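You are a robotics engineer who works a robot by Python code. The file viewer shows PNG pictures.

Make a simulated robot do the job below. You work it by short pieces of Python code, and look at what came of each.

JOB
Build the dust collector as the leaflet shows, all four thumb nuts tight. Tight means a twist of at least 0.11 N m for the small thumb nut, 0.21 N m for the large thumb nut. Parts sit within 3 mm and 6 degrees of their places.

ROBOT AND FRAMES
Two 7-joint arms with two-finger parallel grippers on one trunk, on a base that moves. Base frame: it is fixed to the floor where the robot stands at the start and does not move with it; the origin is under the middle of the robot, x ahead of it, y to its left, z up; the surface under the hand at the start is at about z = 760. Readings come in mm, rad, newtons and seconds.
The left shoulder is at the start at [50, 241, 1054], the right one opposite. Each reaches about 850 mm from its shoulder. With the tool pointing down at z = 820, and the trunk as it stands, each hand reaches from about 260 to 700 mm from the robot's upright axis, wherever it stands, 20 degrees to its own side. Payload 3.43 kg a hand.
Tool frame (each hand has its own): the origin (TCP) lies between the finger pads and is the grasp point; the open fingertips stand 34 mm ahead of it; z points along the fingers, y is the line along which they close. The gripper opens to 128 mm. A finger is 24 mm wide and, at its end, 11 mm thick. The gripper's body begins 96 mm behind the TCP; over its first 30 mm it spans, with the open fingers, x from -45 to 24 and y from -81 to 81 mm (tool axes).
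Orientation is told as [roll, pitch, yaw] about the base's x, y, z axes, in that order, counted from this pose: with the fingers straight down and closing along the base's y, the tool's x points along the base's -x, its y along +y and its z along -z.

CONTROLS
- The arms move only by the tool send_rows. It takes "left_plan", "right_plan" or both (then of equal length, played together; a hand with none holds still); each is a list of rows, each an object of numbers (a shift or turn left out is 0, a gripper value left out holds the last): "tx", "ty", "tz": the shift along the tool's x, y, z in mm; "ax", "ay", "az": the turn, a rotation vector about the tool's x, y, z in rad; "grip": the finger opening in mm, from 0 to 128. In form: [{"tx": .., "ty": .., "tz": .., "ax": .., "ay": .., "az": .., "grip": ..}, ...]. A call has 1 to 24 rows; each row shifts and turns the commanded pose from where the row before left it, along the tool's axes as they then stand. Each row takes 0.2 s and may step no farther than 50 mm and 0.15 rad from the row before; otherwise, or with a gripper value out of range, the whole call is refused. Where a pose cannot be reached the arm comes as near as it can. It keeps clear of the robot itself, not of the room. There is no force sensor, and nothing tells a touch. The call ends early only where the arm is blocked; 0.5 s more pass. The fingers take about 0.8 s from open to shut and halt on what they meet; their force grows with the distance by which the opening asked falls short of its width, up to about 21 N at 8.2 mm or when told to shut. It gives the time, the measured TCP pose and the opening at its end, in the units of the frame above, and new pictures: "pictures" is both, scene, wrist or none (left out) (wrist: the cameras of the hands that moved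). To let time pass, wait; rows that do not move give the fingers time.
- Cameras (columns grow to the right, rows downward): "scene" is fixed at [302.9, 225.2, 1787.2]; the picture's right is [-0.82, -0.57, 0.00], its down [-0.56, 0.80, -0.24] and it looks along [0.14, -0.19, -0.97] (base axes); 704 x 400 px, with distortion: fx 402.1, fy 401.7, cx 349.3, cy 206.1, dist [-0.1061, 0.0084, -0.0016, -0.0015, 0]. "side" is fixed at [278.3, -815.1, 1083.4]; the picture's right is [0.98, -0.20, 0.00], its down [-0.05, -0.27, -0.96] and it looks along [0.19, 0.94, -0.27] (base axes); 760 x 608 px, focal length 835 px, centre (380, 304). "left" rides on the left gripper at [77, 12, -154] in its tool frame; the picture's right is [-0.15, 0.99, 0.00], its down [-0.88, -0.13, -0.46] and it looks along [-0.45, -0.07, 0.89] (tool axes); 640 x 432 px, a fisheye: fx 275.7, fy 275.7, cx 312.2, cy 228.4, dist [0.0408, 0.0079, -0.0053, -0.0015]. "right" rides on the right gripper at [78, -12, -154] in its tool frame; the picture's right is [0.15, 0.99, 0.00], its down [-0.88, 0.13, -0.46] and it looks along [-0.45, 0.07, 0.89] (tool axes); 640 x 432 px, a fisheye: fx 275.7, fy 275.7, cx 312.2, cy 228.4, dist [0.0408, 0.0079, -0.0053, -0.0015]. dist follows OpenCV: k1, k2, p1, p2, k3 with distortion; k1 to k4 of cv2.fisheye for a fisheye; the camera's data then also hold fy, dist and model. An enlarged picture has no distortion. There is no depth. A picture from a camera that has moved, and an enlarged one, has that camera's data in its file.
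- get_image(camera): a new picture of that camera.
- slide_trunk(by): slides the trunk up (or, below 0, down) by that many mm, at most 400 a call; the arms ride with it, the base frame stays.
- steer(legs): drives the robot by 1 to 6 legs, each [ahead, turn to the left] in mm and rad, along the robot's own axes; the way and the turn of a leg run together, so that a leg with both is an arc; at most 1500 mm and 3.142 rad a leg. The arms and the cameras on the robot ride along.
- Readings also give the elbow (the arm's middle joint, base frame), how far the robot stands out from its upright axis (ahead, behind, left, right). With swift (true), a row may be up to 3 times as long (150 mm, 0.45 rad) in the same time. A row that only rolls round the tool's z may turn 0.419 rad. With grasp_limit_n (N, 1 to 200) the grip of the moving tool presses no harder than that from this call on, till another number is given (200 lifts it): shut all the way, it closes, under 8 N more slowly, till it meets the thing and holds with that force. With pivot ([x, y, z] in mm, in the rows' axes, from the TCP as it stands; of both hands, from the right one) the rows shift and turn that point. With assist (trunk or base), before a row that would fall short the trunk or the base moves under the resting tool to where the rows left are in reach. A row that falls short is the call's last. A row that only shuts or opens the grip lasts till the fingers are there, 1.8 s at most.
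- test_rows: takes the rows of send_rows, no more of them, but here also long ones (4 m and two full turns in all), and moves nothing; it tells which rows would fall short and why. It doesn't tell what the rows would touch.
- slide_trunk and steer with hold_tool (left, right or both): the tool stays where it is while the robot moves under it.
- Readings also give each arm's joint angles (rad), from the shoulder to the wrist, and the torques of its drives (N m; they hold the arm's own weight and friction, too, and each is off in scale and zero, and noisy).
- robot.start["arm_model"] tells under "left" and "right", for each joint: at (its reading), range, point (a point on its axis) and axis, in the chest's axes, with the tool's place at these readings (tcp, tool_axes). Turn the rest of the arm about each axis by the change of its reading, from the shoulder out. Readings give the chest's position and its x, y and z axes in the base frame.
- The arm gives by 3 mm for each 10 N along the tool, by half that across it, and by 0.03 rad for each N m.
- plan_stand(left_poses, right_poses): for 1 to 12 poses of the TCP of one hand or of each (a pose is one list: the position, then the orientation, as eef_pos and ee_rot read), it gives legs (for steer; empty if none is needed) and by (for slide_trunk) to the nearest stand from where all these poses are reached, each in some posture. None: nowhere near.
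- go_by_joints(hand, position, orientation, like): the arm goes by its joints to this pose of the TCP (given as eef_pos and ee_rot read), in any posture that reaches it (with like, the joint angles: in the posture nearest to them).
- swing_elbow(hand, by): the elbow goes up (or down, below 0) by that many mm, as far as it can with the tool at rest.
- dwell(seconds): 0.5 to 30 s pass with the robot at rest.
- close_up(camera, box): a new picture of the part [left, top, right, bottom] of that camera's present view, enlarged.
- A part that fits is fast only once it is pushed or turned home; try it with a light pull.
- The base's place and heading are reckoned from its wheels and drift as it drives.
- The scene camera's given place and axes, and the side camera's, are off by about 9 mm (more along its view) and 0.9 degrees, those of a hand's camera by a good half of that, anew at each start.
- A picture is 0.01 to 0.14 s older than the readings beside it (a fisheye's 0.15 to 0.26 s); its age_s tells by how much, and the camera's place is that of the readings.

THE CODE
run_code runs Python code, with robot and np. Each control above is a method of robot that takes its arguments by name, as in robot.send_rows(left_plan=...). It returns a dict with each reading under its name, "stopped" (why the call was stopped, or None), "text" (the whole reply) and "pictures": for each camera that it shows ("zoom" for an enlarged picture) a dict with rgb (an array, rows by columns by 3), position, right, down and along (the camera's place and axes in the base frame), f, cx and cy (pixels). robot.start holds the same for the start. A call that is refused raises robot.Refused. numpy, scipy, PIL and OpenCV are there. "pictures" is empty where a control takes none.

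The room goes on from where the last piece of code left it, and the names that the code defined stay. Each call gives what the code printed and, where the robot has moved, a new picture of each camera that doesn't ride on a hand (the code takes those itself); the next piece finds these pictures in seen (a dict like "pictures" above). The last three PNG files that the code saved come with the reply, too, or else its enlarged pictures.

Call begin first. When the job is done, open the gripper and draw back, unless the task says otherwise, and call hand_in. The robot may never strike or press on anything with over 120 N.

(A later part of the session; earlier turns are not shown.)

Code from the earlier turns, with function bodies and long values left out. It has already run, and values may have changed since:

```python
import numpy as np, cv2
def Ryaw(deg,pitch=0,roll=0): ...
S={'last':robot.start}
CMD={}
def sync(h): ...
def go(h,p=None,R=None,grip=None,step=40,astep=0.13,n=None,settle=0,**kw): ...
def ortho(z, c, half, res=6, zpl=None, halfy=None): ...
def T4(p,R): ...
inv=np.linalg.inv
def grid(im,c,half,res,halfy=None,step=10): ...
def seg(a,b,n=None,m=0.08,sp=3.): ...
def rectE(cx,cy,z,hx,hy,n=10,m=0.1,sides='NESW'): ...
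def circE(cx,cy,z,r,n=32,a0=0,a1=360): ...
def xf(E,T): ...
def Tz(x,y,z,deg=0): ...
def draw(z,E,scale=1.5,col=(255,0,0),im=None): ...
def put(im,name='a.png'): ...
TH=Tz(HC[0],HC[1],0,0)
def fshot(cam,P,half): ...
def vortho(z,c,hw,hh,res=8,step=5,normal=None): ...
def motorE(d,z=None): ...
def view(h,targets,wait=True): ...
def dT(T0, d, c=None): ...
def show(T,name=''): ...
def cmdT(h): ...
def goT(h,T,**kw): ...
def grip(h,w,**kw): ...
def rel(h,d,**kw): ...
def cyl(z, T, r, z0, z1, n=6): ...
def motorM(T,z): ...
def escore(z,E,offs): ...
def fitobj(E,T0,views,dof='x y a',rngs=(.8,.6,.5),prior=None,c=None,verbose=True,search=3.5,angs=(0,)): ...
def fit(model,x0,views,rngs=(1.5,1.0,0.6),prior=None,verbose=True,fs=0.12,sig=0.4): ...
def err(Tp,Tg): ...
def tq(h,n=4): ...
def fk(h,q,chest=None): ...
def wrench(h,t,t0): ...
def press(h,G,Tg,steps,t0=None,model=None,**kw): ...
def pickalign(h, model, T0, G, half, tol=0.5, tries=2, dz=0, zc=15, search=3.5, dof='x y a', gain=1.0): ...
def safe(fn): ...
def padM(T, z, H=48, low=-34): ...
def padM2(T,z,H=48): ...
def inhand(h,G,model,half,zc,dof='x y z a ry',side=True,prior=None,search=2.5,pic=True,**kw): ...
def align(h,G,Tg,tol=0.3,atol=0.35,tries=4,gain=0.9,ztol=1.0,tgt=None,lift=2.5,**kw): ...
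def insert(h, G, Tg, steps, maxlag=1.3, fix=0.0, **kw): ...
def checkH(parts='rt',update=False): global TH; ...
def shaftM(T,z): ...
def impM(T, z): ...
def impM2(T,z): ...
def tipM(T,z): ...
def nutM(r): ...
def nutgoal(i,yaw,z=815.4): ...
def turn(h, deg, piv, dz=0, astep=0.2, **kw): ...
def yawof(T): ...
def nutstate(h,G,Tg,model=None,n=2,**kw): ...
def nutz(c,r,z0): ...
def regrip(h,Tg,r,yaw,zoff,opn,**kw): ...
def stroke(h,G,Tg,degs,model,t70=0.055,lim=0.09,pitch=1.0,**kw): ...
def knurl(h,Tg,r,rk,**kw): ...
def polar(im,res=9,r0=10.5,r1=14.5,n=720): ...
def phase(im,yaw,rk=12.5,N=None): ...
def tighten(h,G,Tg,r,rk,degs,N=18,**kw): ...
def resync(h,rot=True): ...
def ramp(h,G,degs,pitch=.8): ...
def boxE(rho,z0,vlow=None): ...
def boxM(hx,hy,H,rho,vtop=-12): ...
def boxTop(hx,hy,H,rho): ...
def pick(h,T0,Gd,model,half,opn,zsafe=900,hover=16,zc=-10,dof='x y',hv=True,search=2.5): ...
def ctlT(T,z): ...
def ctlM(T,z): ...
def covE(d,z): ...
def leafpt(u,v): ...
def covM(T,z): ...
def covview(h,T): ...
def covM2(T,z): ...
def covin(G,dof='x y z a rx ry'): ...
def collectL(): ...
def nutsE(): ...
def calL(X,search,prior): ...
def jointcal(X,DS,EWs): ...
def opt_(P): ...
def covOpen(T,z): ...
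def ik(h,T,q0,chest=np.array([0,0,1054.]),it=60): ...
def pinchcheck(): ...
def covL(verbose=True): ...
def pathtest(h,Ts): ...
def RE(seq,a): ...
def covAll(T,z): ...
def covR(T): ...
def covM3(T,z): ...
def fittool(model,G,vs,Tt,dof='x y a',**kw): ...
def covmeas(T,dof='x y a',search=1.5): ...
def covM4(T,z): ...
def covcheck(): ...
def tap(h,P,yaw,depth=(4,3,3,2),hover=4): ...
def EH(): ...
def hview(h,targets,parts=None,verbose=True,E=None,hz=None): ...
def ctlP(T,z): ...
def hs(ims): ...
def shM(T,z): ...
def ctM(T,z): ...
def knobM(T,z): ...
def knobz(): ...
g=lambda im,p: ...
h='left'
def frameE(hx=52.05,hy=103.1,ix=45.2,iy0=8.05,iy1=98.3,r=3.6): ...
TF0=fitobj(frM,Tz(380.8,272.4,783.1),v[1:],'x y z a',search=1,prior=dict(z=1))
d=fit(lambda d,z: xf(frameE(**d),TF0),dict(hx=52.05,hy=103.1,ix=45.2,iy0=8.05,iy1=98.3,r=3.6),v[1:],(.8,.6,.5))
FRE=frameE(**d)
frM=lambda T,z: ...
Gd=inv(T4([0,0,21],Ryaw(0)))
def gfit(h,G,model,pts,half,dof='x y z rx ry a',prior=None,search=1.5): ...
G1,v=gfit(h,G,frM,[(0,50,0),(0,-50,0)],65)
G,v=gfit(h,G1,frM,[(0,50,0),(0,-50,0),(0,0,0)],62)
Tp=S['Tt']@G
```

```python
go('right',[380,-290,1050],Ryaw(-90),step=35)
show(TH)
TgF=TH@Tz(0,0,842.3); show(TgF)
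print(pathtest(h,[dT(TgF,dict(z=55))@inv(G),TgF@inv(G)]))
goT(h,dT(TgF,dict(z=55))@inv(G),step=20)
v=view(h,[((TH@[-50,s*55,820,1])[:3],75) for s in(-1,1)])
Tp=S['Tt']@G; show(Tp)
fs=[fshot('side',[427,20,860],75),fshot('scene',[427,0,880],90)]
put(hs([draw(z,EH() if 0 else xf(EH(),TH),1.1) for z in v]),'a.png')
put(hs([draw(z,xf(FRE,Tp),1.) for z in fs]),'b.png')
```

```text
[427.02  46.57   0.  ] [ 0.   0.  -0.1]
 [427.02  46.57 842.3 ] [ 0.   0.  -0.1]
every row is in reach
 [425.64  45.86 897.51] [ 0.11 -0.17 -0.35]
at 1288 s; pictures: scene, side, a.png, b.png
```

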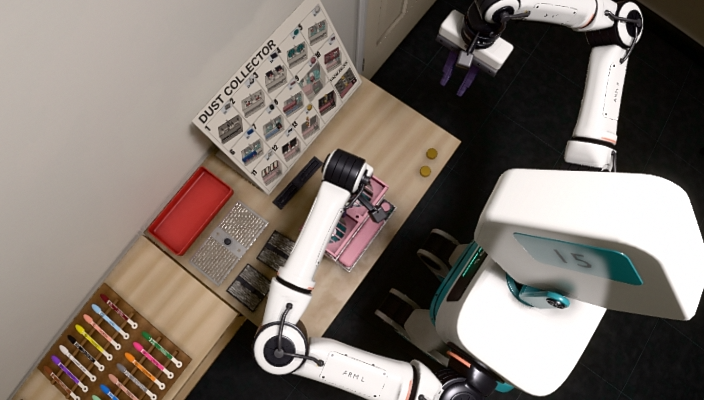

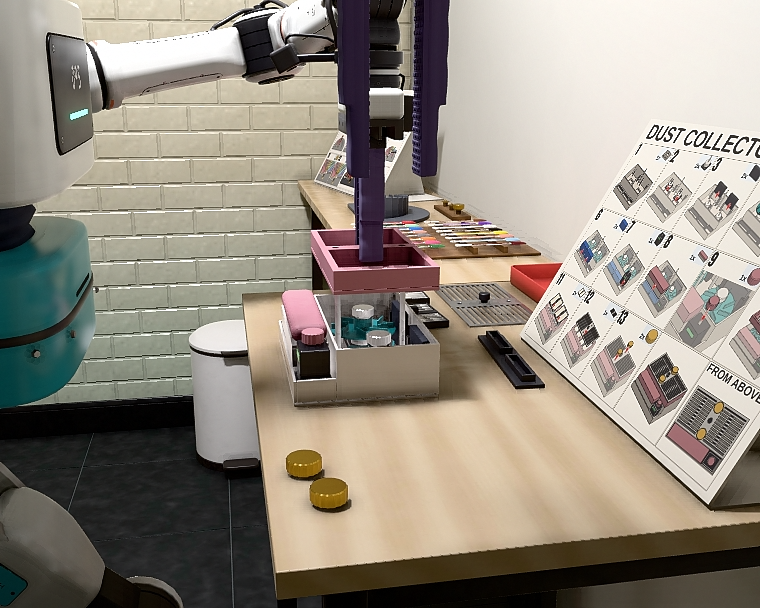

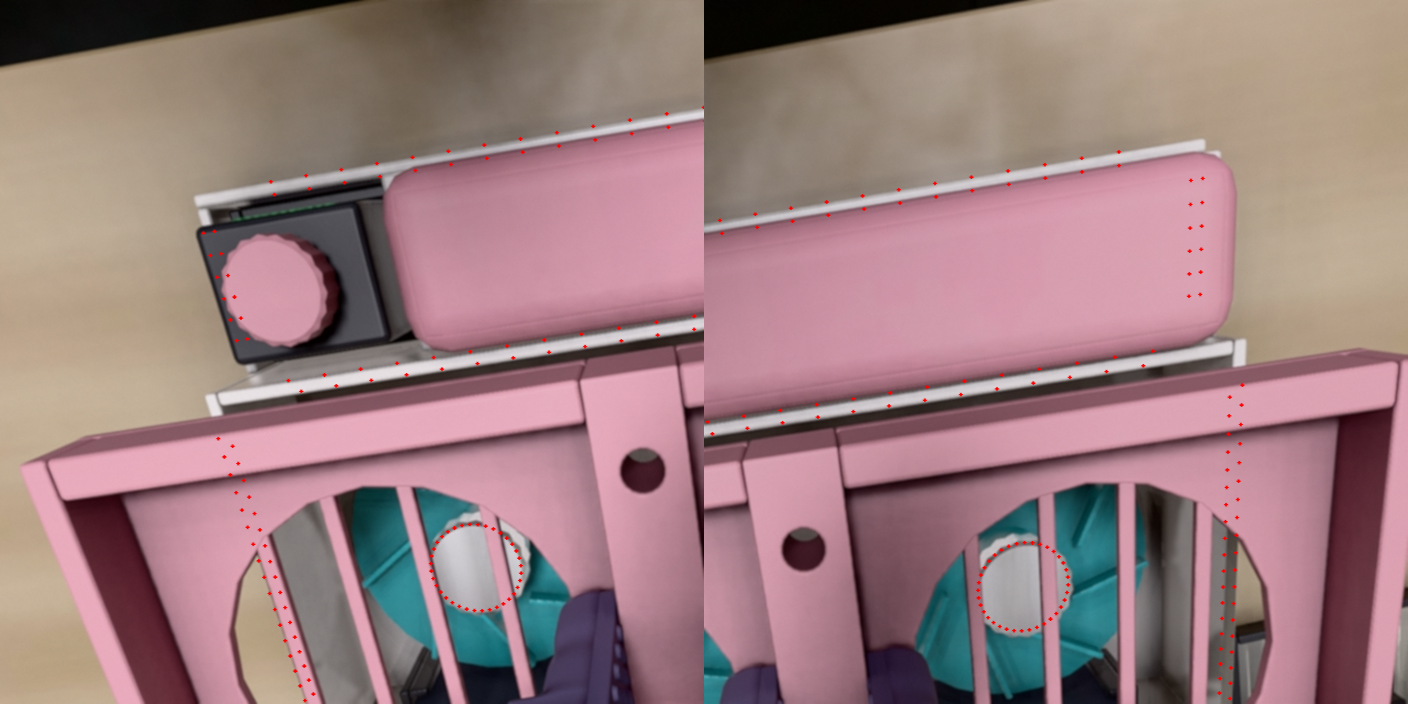

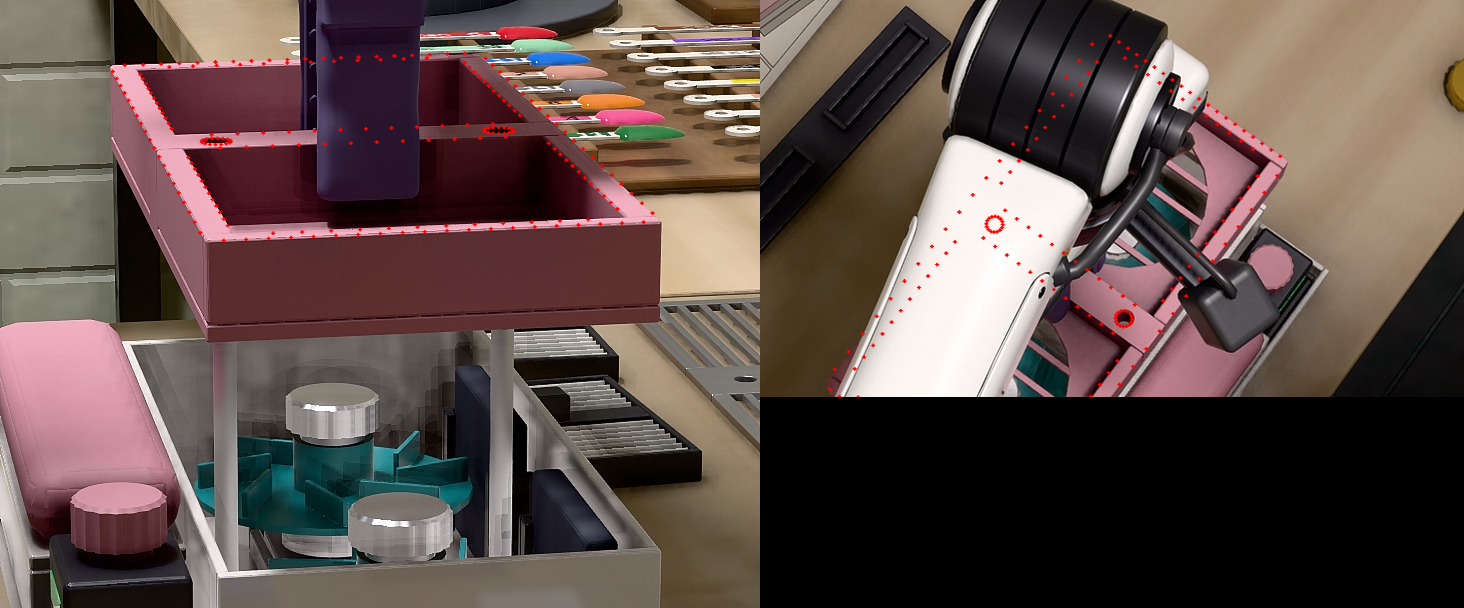

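```python
kH=(inv(TH)@[355.5,-29.3,830.3,1])[:3]; print(kH)
def EH2():
    E=[seg([x,-101,788.3],[x,101,788.3],24,m=.02) for x in(-94,-91.2)]+[seg([x,-99,818.3],[x,99,818.3],24,m=.02) for x in(-52.05,-49.25)]
    E+=[seg([-52,s*y,818.3],[-44,s*y,818.3],4) for s in(-1,1) for y in(103.05,100.25)]+[seg([-93,-y,788.3],[-87,-y,788.3],3) for y in(103,100.2)]
    E+=[circE(kH[0],kH[1],830.3,10.07,48),nutsE()]
    return np.vstack(E)
EHF=EH2
HZ=[((TH@[-50,s*60,815,1])[:3],62) for s in(-1,1)]
def fixF(Tp,E=None,dof='x y z a rx ry',c=None):
    c=Tp[:3,3]
    fs=[fshot('side',c+[0,-30,-12],62),fshot('scene',c+[-30,-55,0],65),fshot('scene',c+[-30,55,0],65)]
    T=fitobj(E or frM,Tp,fs,dof,search=1.5,verbose=False,prior=dict(rx=.2,ry=.3)); print('fixed cams',np.round(err(T,Tp),2),S['fit']); return T,fs
v=hview(h,[],hz=HZ); resync(h); Tp=S['Tt']@G; show(Tp); fixF(Tp)
rel(h,[0.8,0.4,-9],step=4)
v,e=align(h,G,dT(TgF,dict(z=44)),tol=.3,atol=.25,tries=3,gain=.6,hz=HZ)
Tp=S['Tt']@G; T,fs=fixF(Tp)
put(hs([draw(z,np.vstack([xf(EH2(),TH),xf(FRE,Tp)]),1.1) for z in v]),'a.png')
```

```text
[-71.3832481  -76.00055447 830.3       ]
tool [425.26  45.62 918.84] [-0.03 -0.07 -0.39]
  reading err [0.38 0.28 0.79] cmd err [1.82 1.04 0.48] (196, 0.6530612244897959)
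 [425.27  45.57 896.82] [ 0.11 -0.19 -0.33]
fixed cams [-0.07 -0.    0.94 -0.06  0.28  0.06] (294, 0.7585034013605442)
 err [-0.48 -0.12  1.42  0.13 -0.14 -0.25] 182 0.65
 err [ 0.45  0.39  0.77  0.14 -0.18 -0.2 ] 188 0.65
 err [ 0.19 -0.06 -0.73  0.21 -0.2   0.33] 184 0.66
 err [ 0.4   0.23  0.65  0.14 -0.17 -0.11] 189 0.65
fixed cams [ 0.08 -0.23  0.57 -0.09  0.28 -0.08] (287, 0.8153310104529616)
at 1295 s; pictures: scene, side, a.png
```

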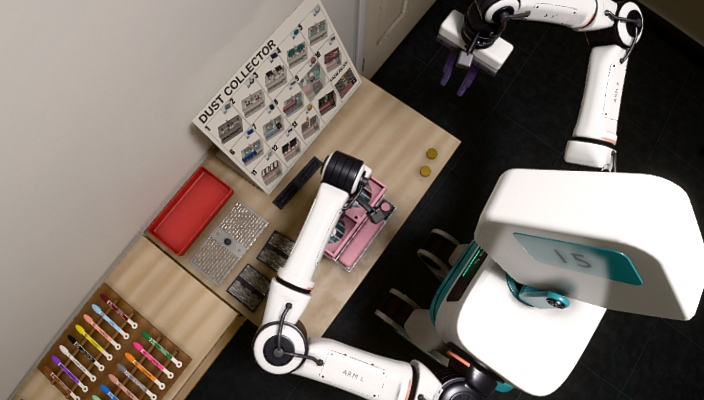

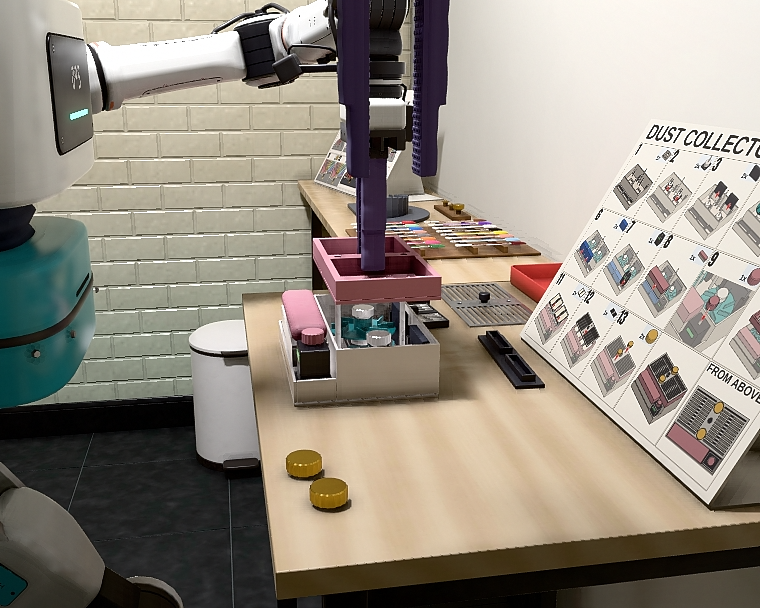

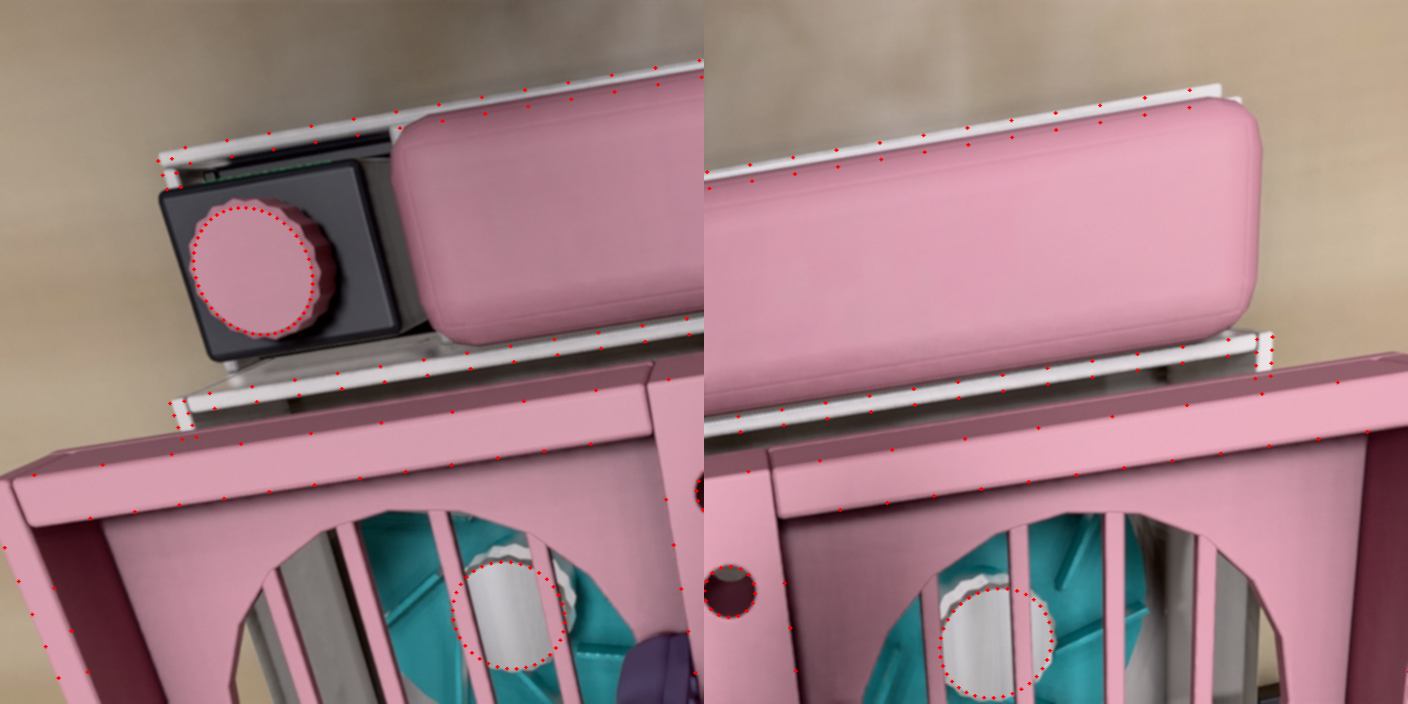

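```python
rel(h,[-.25,-.05,-3],n=2); v=hview(h,[],hz=HZ,verbose=False); print(np.round(err(S['Tt']@G,TgF),2)); S['lag0']=S['Tt'][2,3]-CMD[h][0][2]
e,c=insert(h,G,TgF,[2,2,2,3,4],maxlag=1.9,fix=.4,hz=HZ)
Tp=S['Tt']@G; T,fs=fixF(Tp)
put(hs([draw(fs[0],xf(FRE,T),1.)]),'a.png')
```

```text
[-0.14  0.85 41.33  0.13 -0.17 -0.12]
err [ 0.01  0.78 39.59  0.12 -0.13 -0.11] lag 0.26 F [ 1.6 -0.   1. ] open 15.3 0.66
err [-0.1  -0.04 37.67  0.15 -0.09 -0.11] lag 0.35 F [-0.5  0.5  0.7] open 15.3 0.72
err [ 0.03 -0.01 34.88  0.12 -0.13 -0.12] lag -0.44 F [ 0.4 -0.3 -0.1] open 15.3 0.67
err [ 0.29  0.07 31.72  0.11 -0.07 -0.12] lag -0.61 F [ 0.  -0.8  0.2] open 15.3 0.72
err [-0.07  0.   28.12  0.12 -0.12 -0.13] lag -0.21 F [ 0.3  0.2 -0.6] open 15.3 0.72
fixed cams [ 0.01 -0.23  0.61 -0.08  0.2  -0.07] (290, 0.7689655172413793)
at 1306 s; pictures: scene, side, a.png
```

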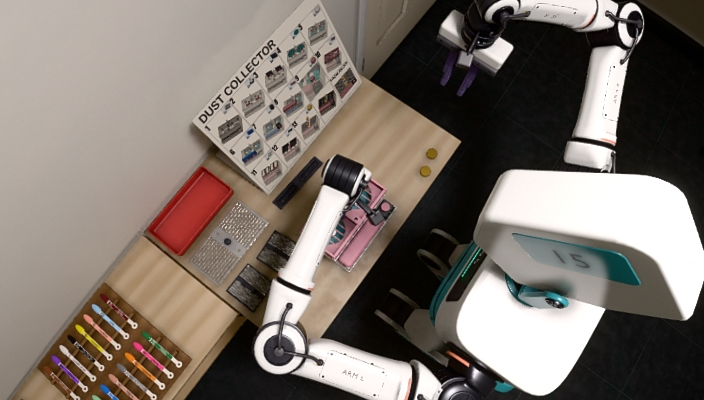

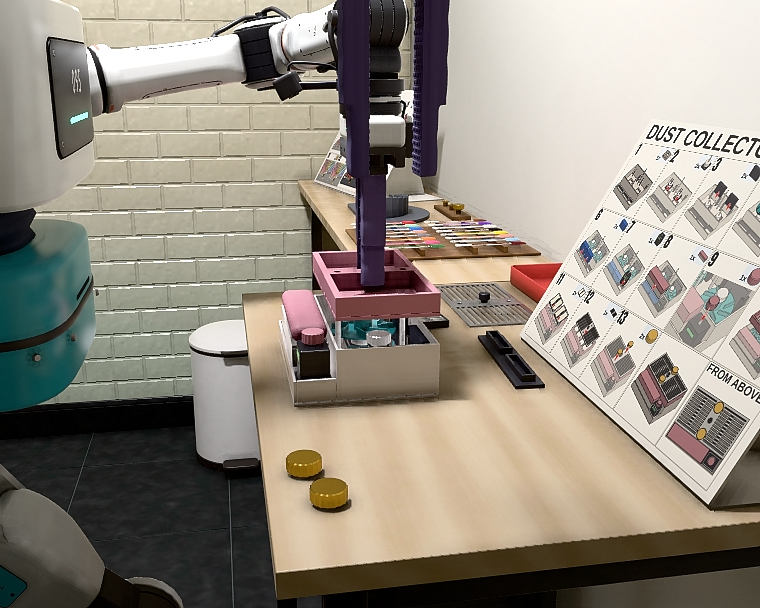

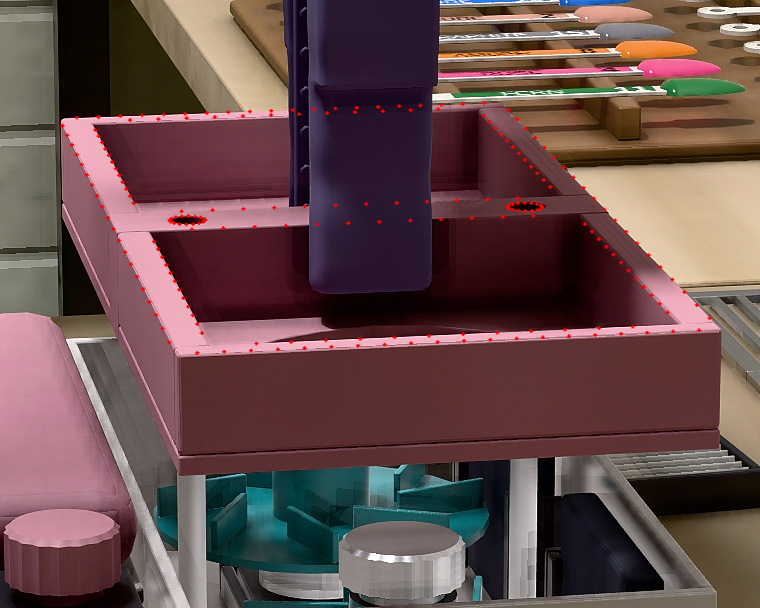

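```python
e,c=insert(h,G,TgF,[5,5,5,4,4,3,2],maxlag=1.9,fix=.4,hz=HZ)
Tp=S['Tt']@G; T,fs=fixF(Tp); print(np.round(err(T,TgF),2))
put(hs([draw(fs[0],xf(FRE,T),1.)]),'a.png')
```

```text
err [ 0.11  0.05 23.3   0.09 -0.07 -0.13] lag -0.03 F [ 1.8 -2.2  0.4] open 15.3 0.8
err [-0.15 -0.16 18.27  0.14 -0.12 -0.13] lag -0.06 F [-0.1 -1.8  0.9] open 15.3 0.66
err [ 0.09 -0.3  13.47  0.18 -0.15 -0.15] lag 0.15 F [ 0.5 -0.3 -0.8] open 15.3 0.72
err [ 0.09 -0.45  9.21  0.18 -0.19 -0.17] lag -0.12 F [ 2.  -1.2 -0.7] open 15.3 0.62
err [-0.18  0.35  5.69  0.12 -0.19 -0.2 ] lag 0.36 F [ 2.6 -1.7 -0.3] open 15.3 0.67
err [ 0.11  0.34  2.22  0.12 -0.12 -0.12] lag -0.11 F [ 1.4 -1.9  0.5] open 15.3 0.74
err [ 0.32  0.31  0.36  0.16 -0.1  -0.14] lag 0.03 F [ 0.2 -0.9  0.2] open 15.3 0.69
fixed cams [-0.09 -0.07  0.61 -0.1   0.22 -0.01] (294, 0.7619047619047619)
[ 0.23  0.24  0.97  0.05  0.12 -0.15]
at 1320 s; pictures: scene, side, a.png
```

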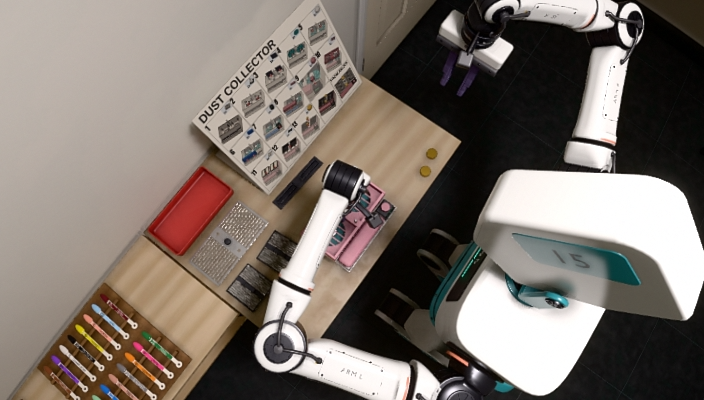

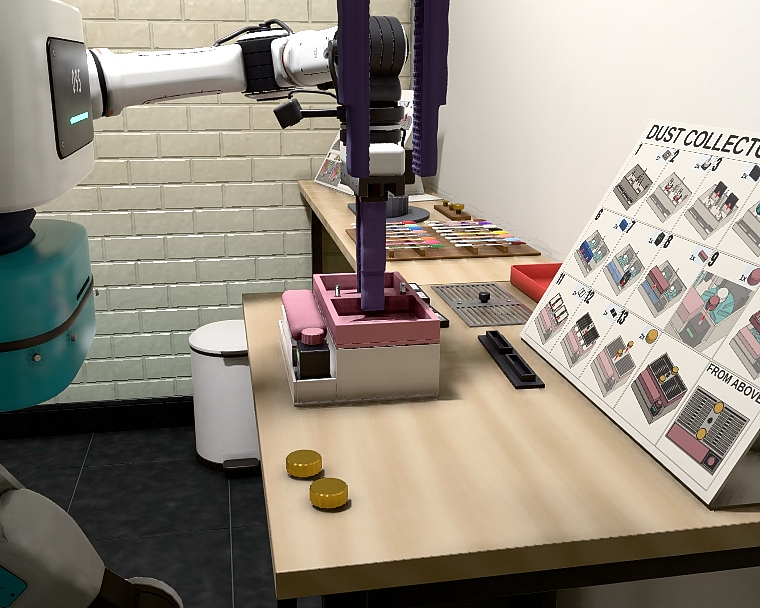

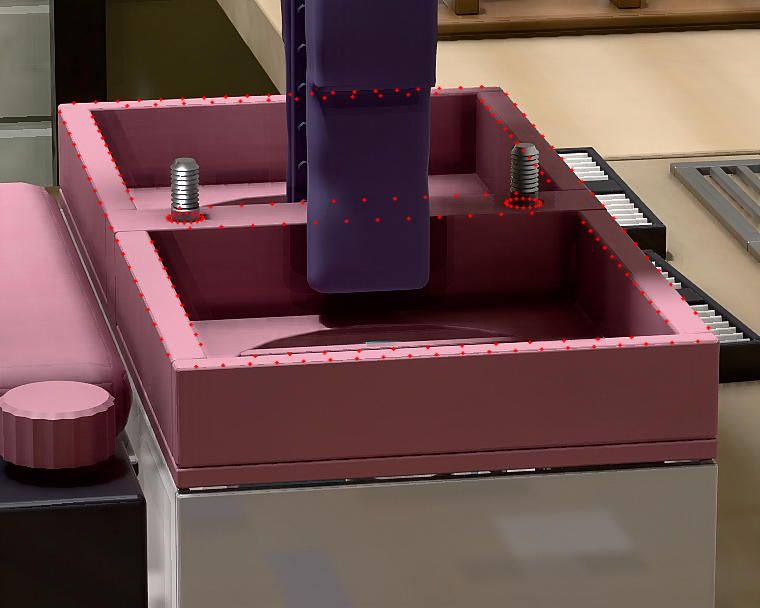

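```python
t0=tq(h,3)
v=press(h,G,TgF,[1.5,2,2,2],t0=t0,hz=HZ)
T,fs=fixF(TgF); 
rel(h,[0,0,5.5],step=3); grip(h,32); rel(h,[0,0,60],step=12)
TFp,fs=fixF(TgF)
put(hs([draw(fs[0],xf(FRE,TFp),1.)]),'a.png')
```

```text
err [-0.03  0.13 -0.6   0.19 -0.13 -0.15] lag [1.05 0.91 0.82] F [-1.8  1.4  0.8] open 15.3
err [ 0.02  0.03 -0.73  0.19 -0.14 -0.14] lag [1.1  0.81 2.69] F [ 1.  -0.5  5.4] open 15.3
err [ 0.02  0.05 -0.63  0.19 -0.15 -0.14] lag [1.1  0.83 4.79] F [0.8 0.1 9.7] open 15.3
err [ 0.01  0.04 -0.64  0.19 -0.15 -0.14] lag [1.09 0.82 6.78] F [-0.   1.1 14.3] open 15.3
fixed cams [-0.03  0.08 -0.    0.04  0.1  -0.15] (280, 0.7785714285714286)
fixed cams [-0.03  0.03 -0.01  0.03  0.14 -0.16] (291, 0.865979381443299)
at 1332 s; pictures: scene, side, a.png
```

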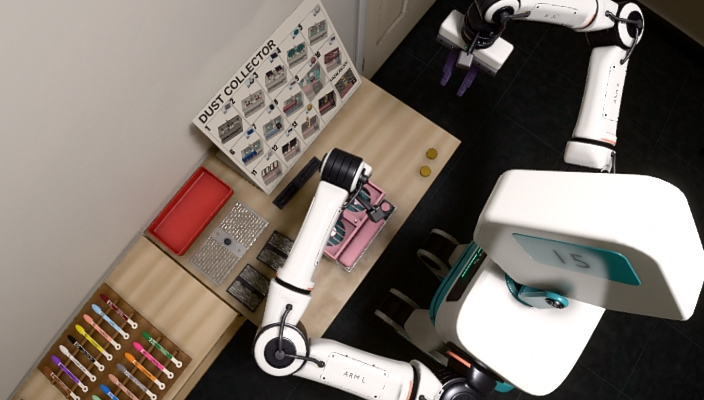

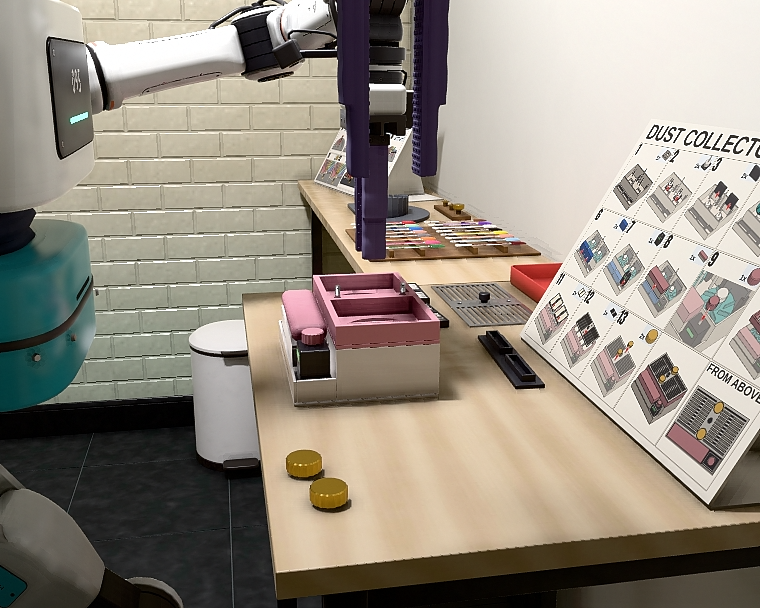

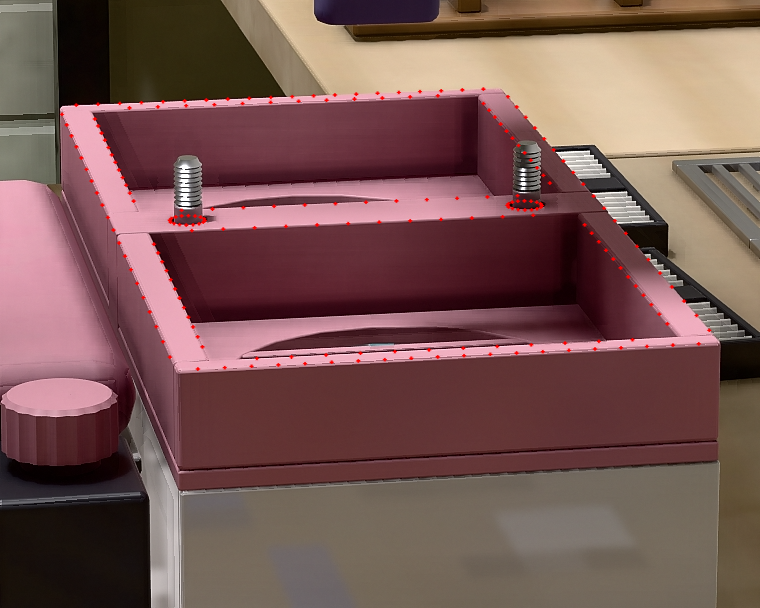

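```python
TFh=inv(TH)@TFp; TFh=Tz(TFh[0,3],TFh[1,3],842.3,-0.15)
def EH3():
    E=[seg([x,-101,788.3],[x,101,788.3],16,m=.02) for x in(-94,)]+[circE(kH[0],kH[1],830.3,10.07,32),xf(FRE,TFh)]
    return np.vstack(E)
EHF=EH3
HZ=[((TH@[-10,s*55,835,1])[:3],70) for s in(-1,1)]
v=hview(h,[],hz=HZ)
go(h,[545,272,930],Ryaw(0),step=35)
va=view(h,[([512,215,775],65),([513,328,775],65)])
fs=[fshot('side',[512,250,770],50)]
put(hs([va[0]['rgb'],va[1]['rgb']]),'a.png')
c=[512,272,775]
put(grid(ortho(va,c,60,6,halfy=115),c,60,6,halfy=115),'b.png')
```

```text
tool [426.82  46.92 923.38] [-0.26  0.29 -0.31]
  reading err [ 0.47  0.37 -0.41] cmd err [-0.87 -1.11 -0.98] (250, 0.86)
at 1335 s; pictures: scene, side, a.png, b.png
```

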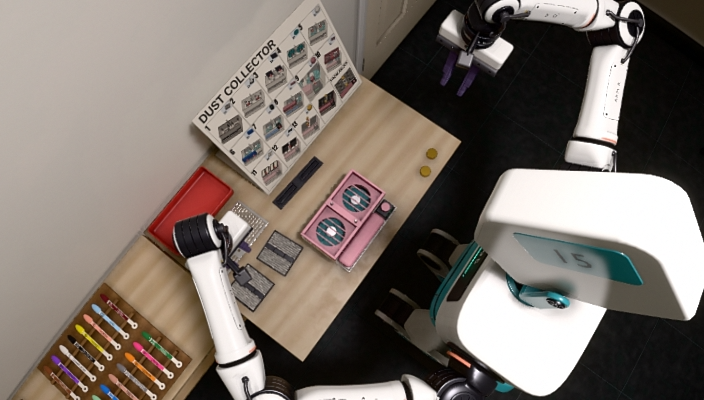

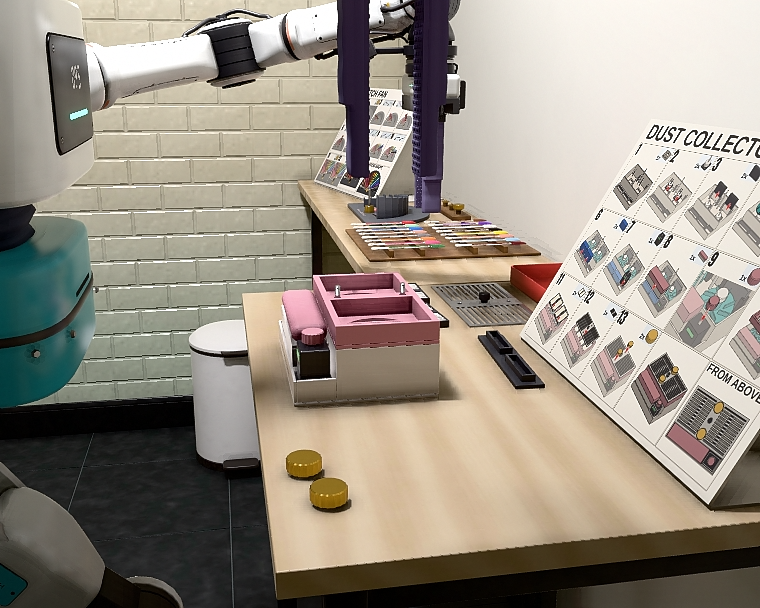

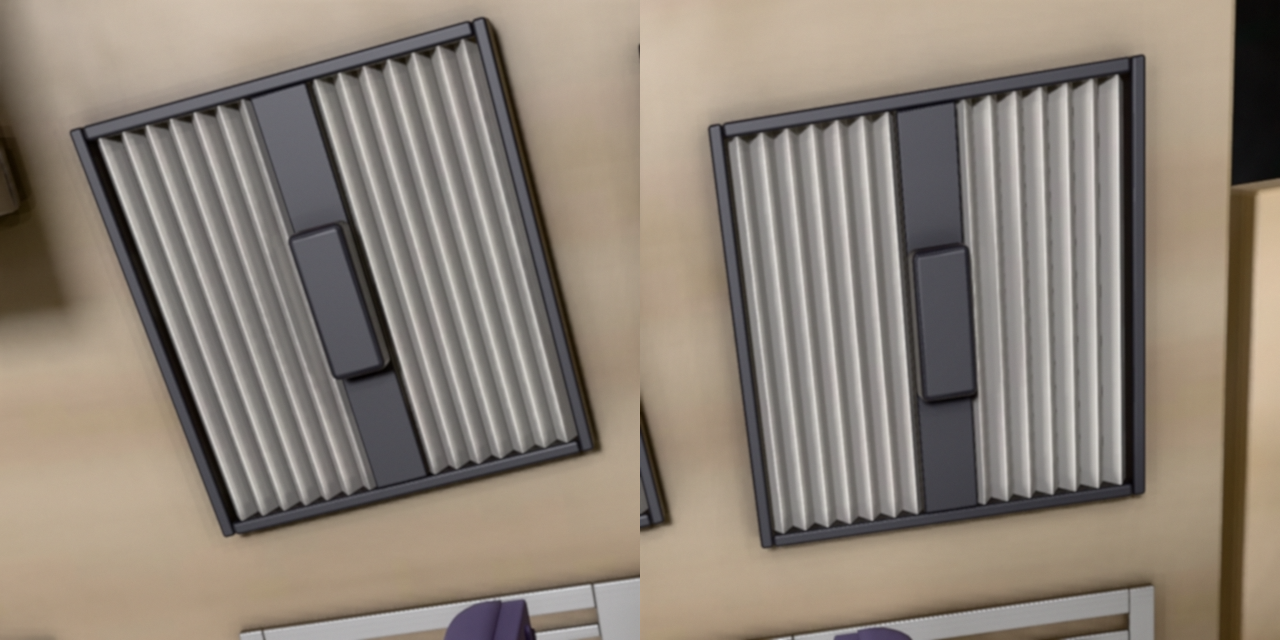

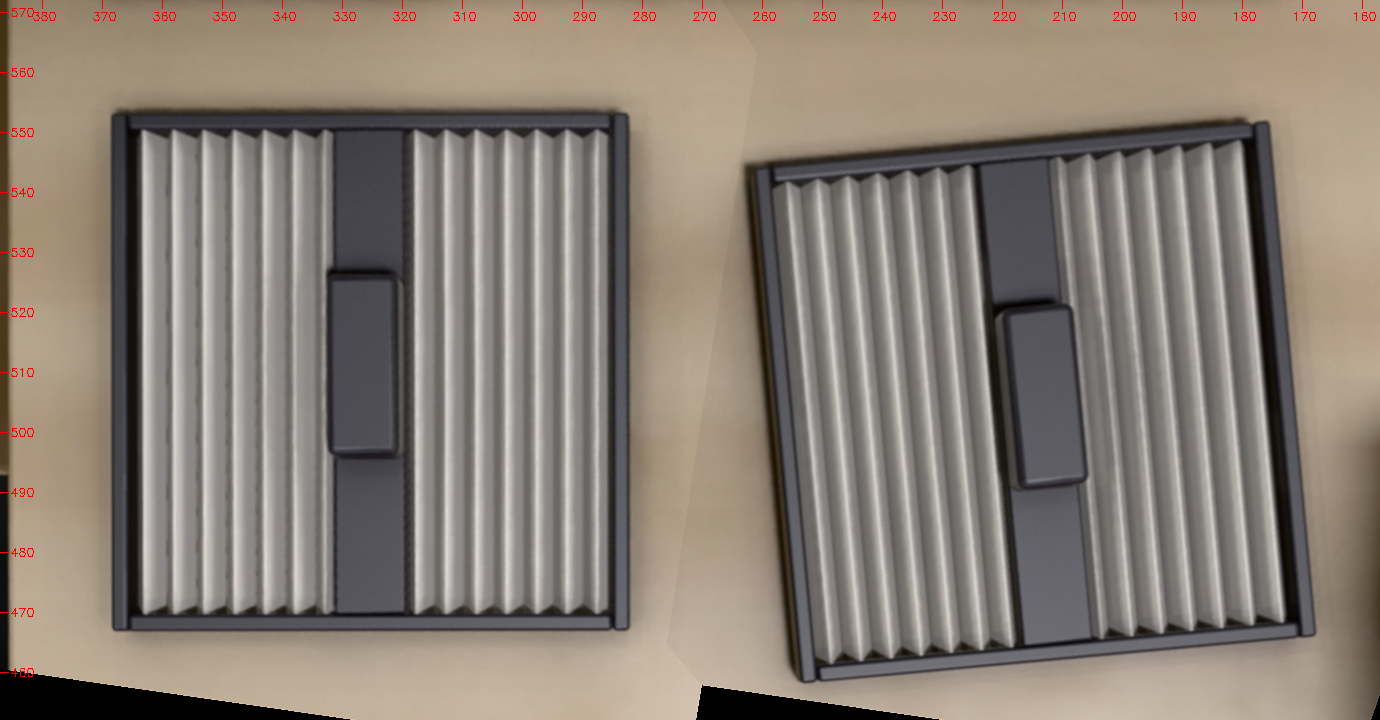

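```python
go(h,[450,272,880],Ryaw(0),step=35)
vb=view(h,[([512,215,775],60),([513,328,775],60)])
go(h,[560,400,880],Ryaw(0),step=35)
vc=view(h,[([512,215,775],60),([513,328,775],60)])
put(np.vstack([hs([vb[0]['rgb'],vb[1]['rgb']]),hs([vc[0]['rgb'],vc[1]['rgb']])]),'a.png')
put(np.vstack([vortho(vc[0],[507,214,772],50,20,res=12),vortho(vb[1],[510.5,325.5,772],50,20,res=12)]),'b.png')
```

```text
at 1339 s; pictures: scene, side, a.png, b.png
```

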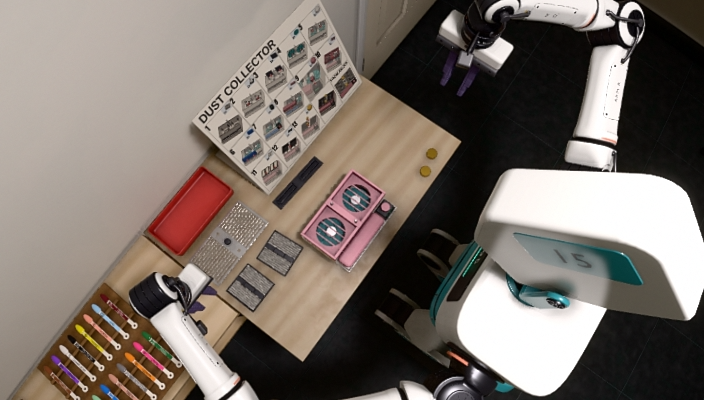

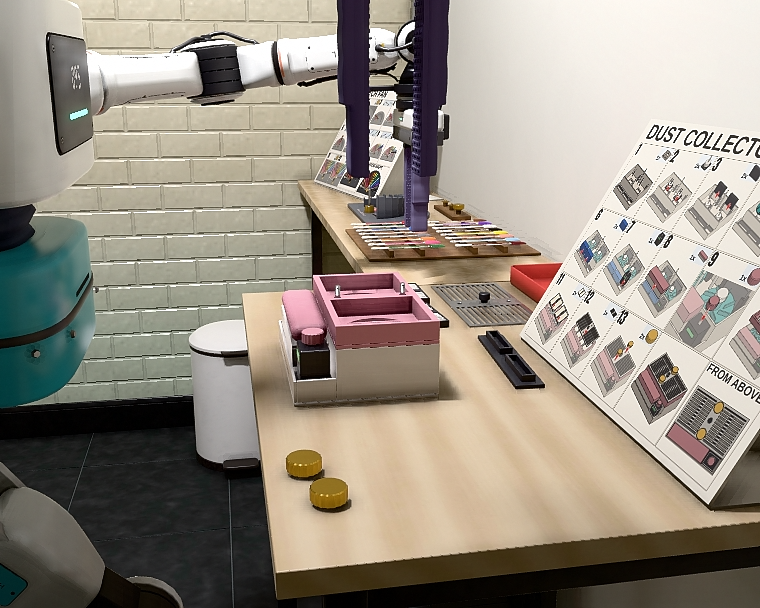

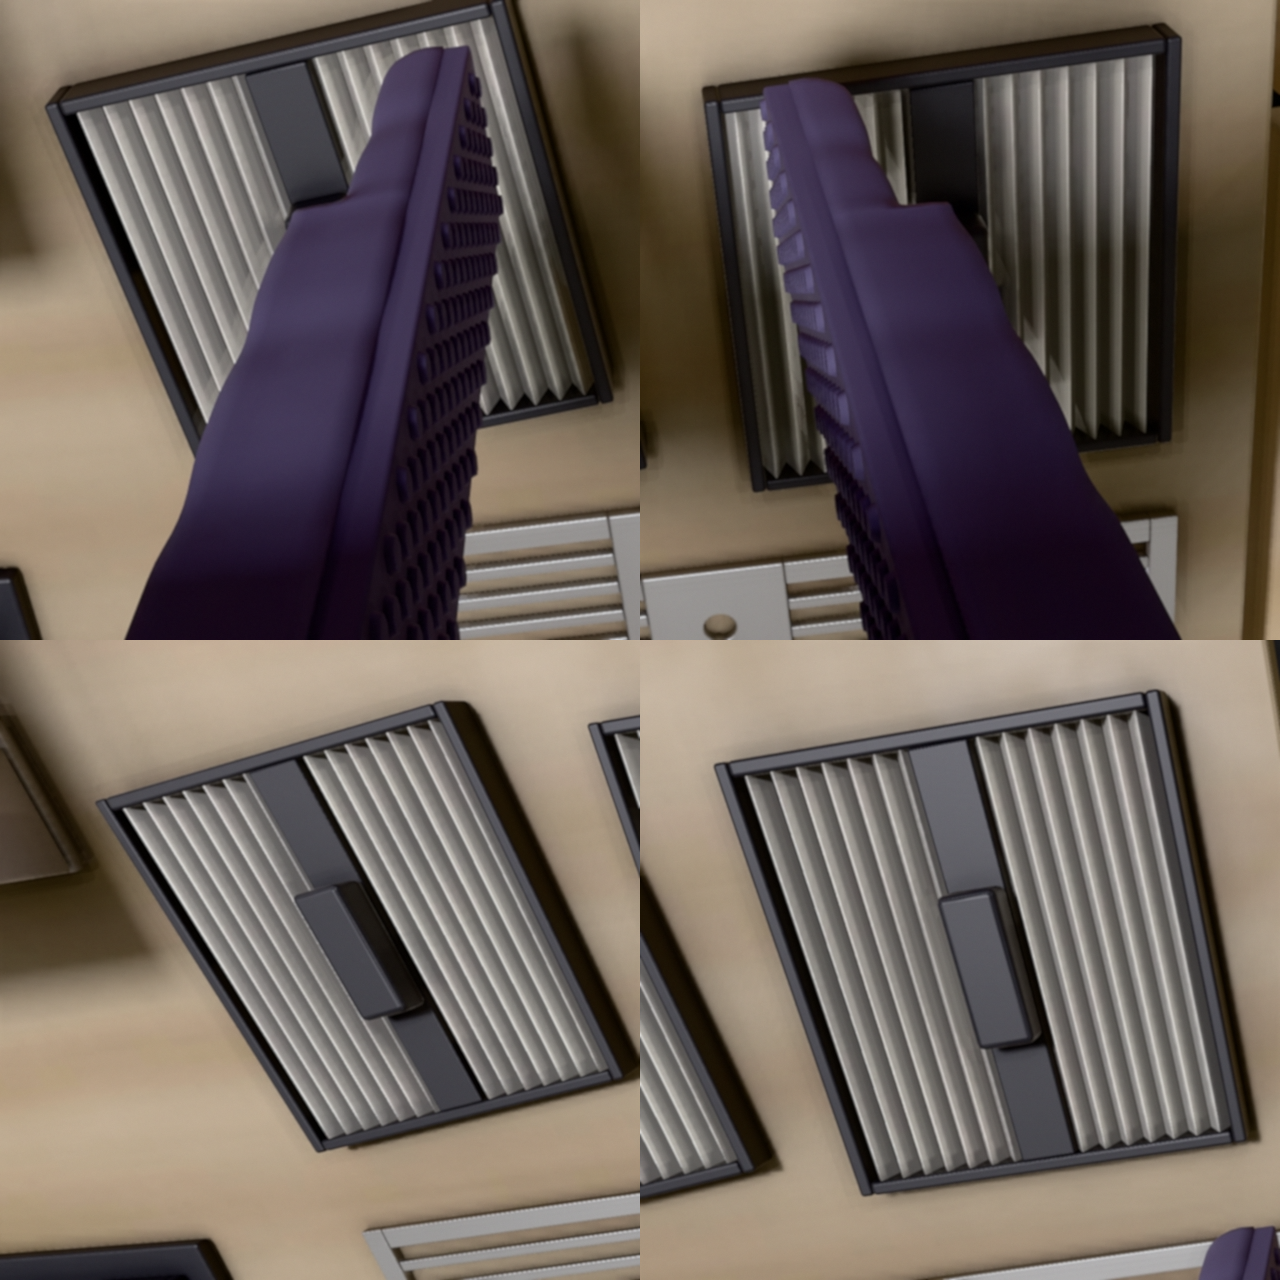

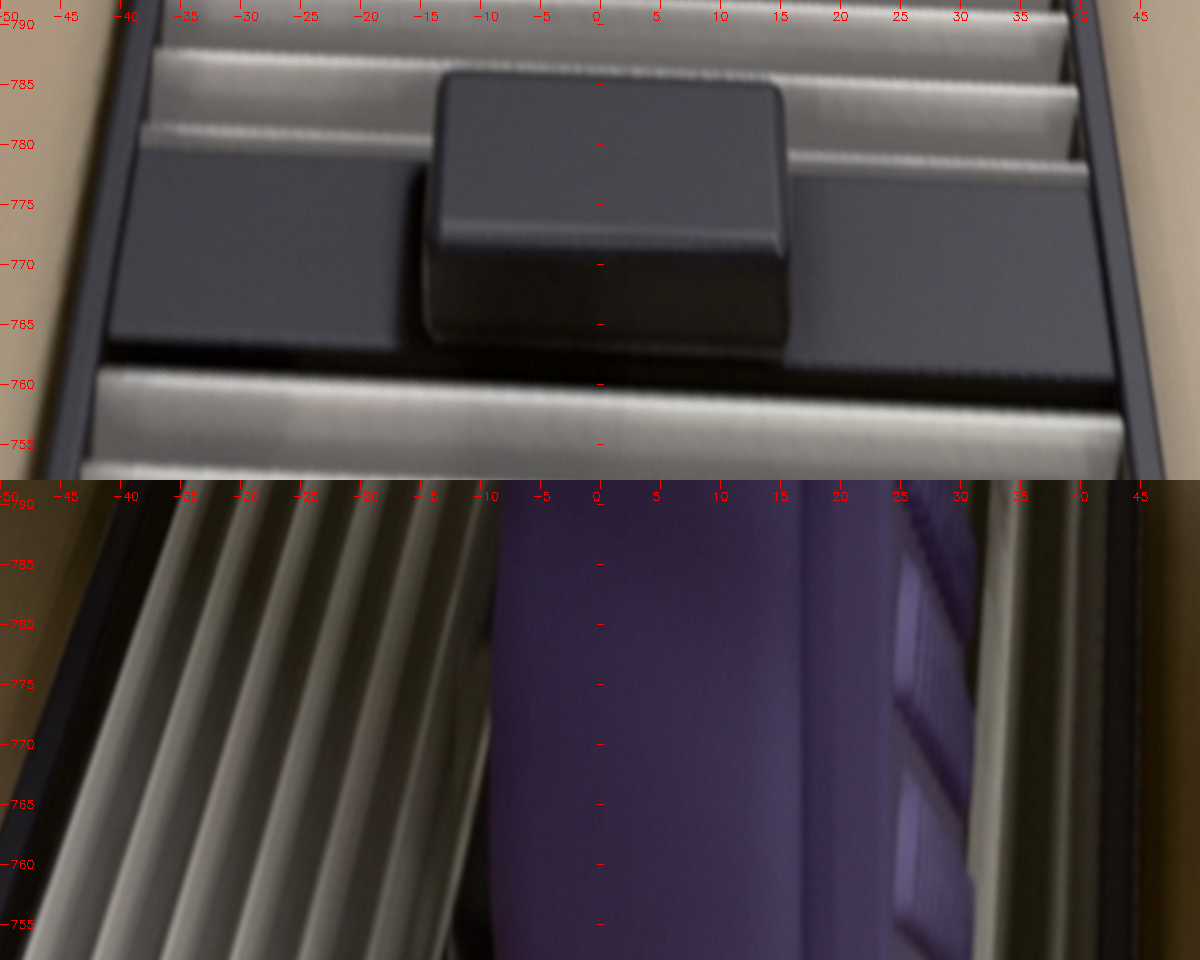

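```python
def filtE(ho=43.9,hi=41.4,hz=8.,hx=14.8,hy=5.8):
    return np.vstack([rectE(0,0,0,ho,ho,14),rectE(0,0,hz,hx,hy,5,sides='NS'),rectE(0,0,hz,hx,hy,8,sides='EW'),rectE(0,0,0,hi,hi,10,sides='NS')])
FT=[]
for k,(p,a) in enumerate((((505.5,214.5,771),5.),((511,326,771),0.))):
    vv=[va[k],vc[k],vb[k],fshot('scene',p,60)]
    T=fitobj(filtE(),Tz(*p,a),vv,'x y z a',search=2,rngs=(1.5,1,.7,.5),angs=(-.5,0,.5))
    d=fit(lambda d,z: xf(filtE(**{q:d[q] for q in('ho','hi','hz','hx','hy')}),dT(T,{q:d[q] for q in 'xyza'})),dict(x=0,y=0,z=0,a=0,ho=43.9,hi=41.4,hz=8.,hx=14.8,hy=5.8),vv,(1.2,.8,.6,.5))
    T=dT(T,{q:d[q] for q in 'xyza'}); show(T); FT.append(T)
    FLE=filtE(**{q:d[q] for q in('ho','hi','hz','hx','hy')})
    if k==0: ims=[draw(z,xf(FLE,T),1.1) for z in vv[:2]]
put(hs(ims))
```

```text
{'x': 0.04, 'y': -0.49, 'z': -0.75, 'a': 0.27} n 325 inl 0.52
{'x': 0.13, 'y': -0.39, 'z': -0.82, 'a': 0.04, 'ho': 44.17, 'hi': 41.58, 'hz': 9.12, 'hx': 15.04, 'hy': 5.42} n 312 inl 0.71
 [506.28 213.82 769.43] [0.   0.   5.31]
{'x': 0.06, 'y': -0.17, 'z': -1.17, 'a': 0.02} n 315 inl 0.69
{'x': -0.04, 'y': 0.0, 'z': -0.1, 'a': 0.02, 'ho': 43.93, 'hi': 41.33, 'hz': 9.82, 'hx': 15.03, 'hy': 5.36} n 321 inl 0.69
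 [511.21 326.63 769.72] [0.   0.   0.03]
at 1339 s; pictures: a.png
```

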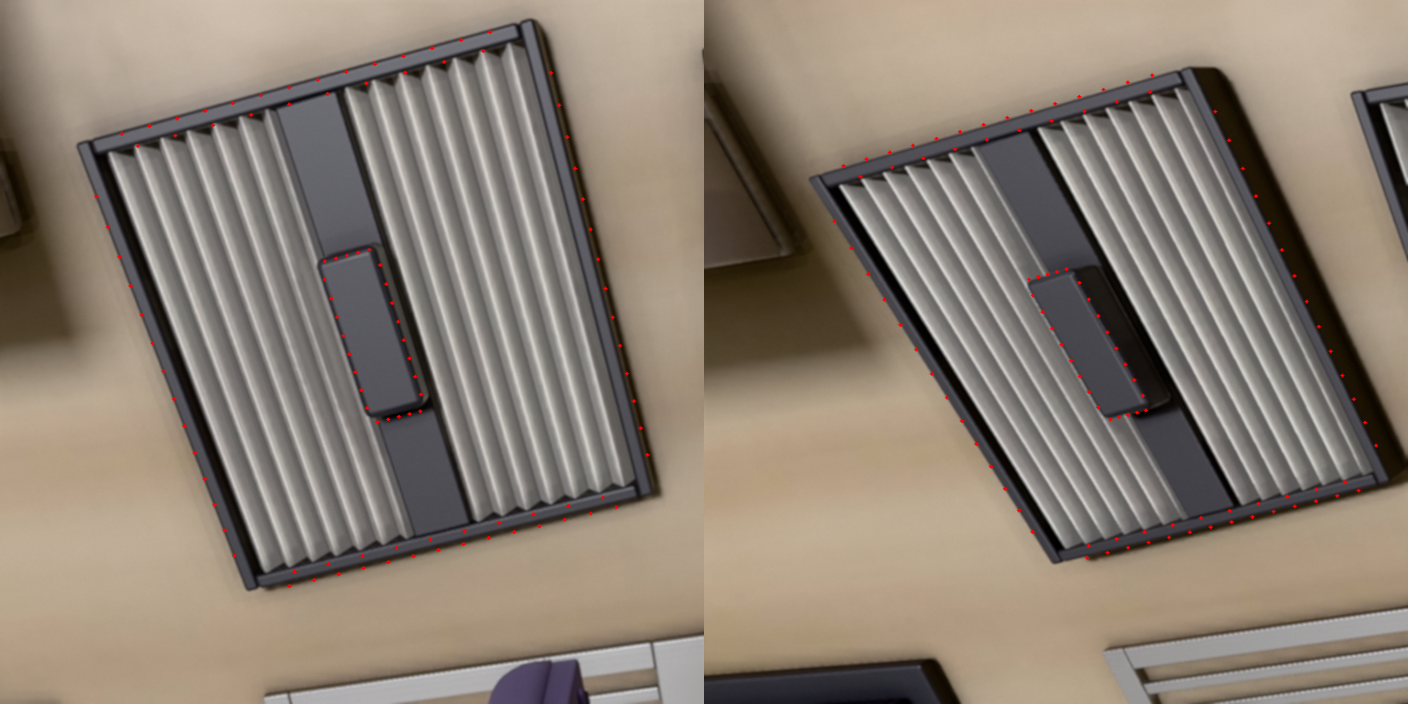

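```python
T=FT[0]; cpt=(T@[44,-44,-5,1])[:3]; print(cpt)
s=fshot('side',cpt,25)
im=vortho(s,cpt,25,14,res=20,step=2,normal=T[:3,1])
put(g(im,.6))
```

```text
[554.15541388 174.07858962 764.43362685]
at 1339 s; pictures: a.png
```

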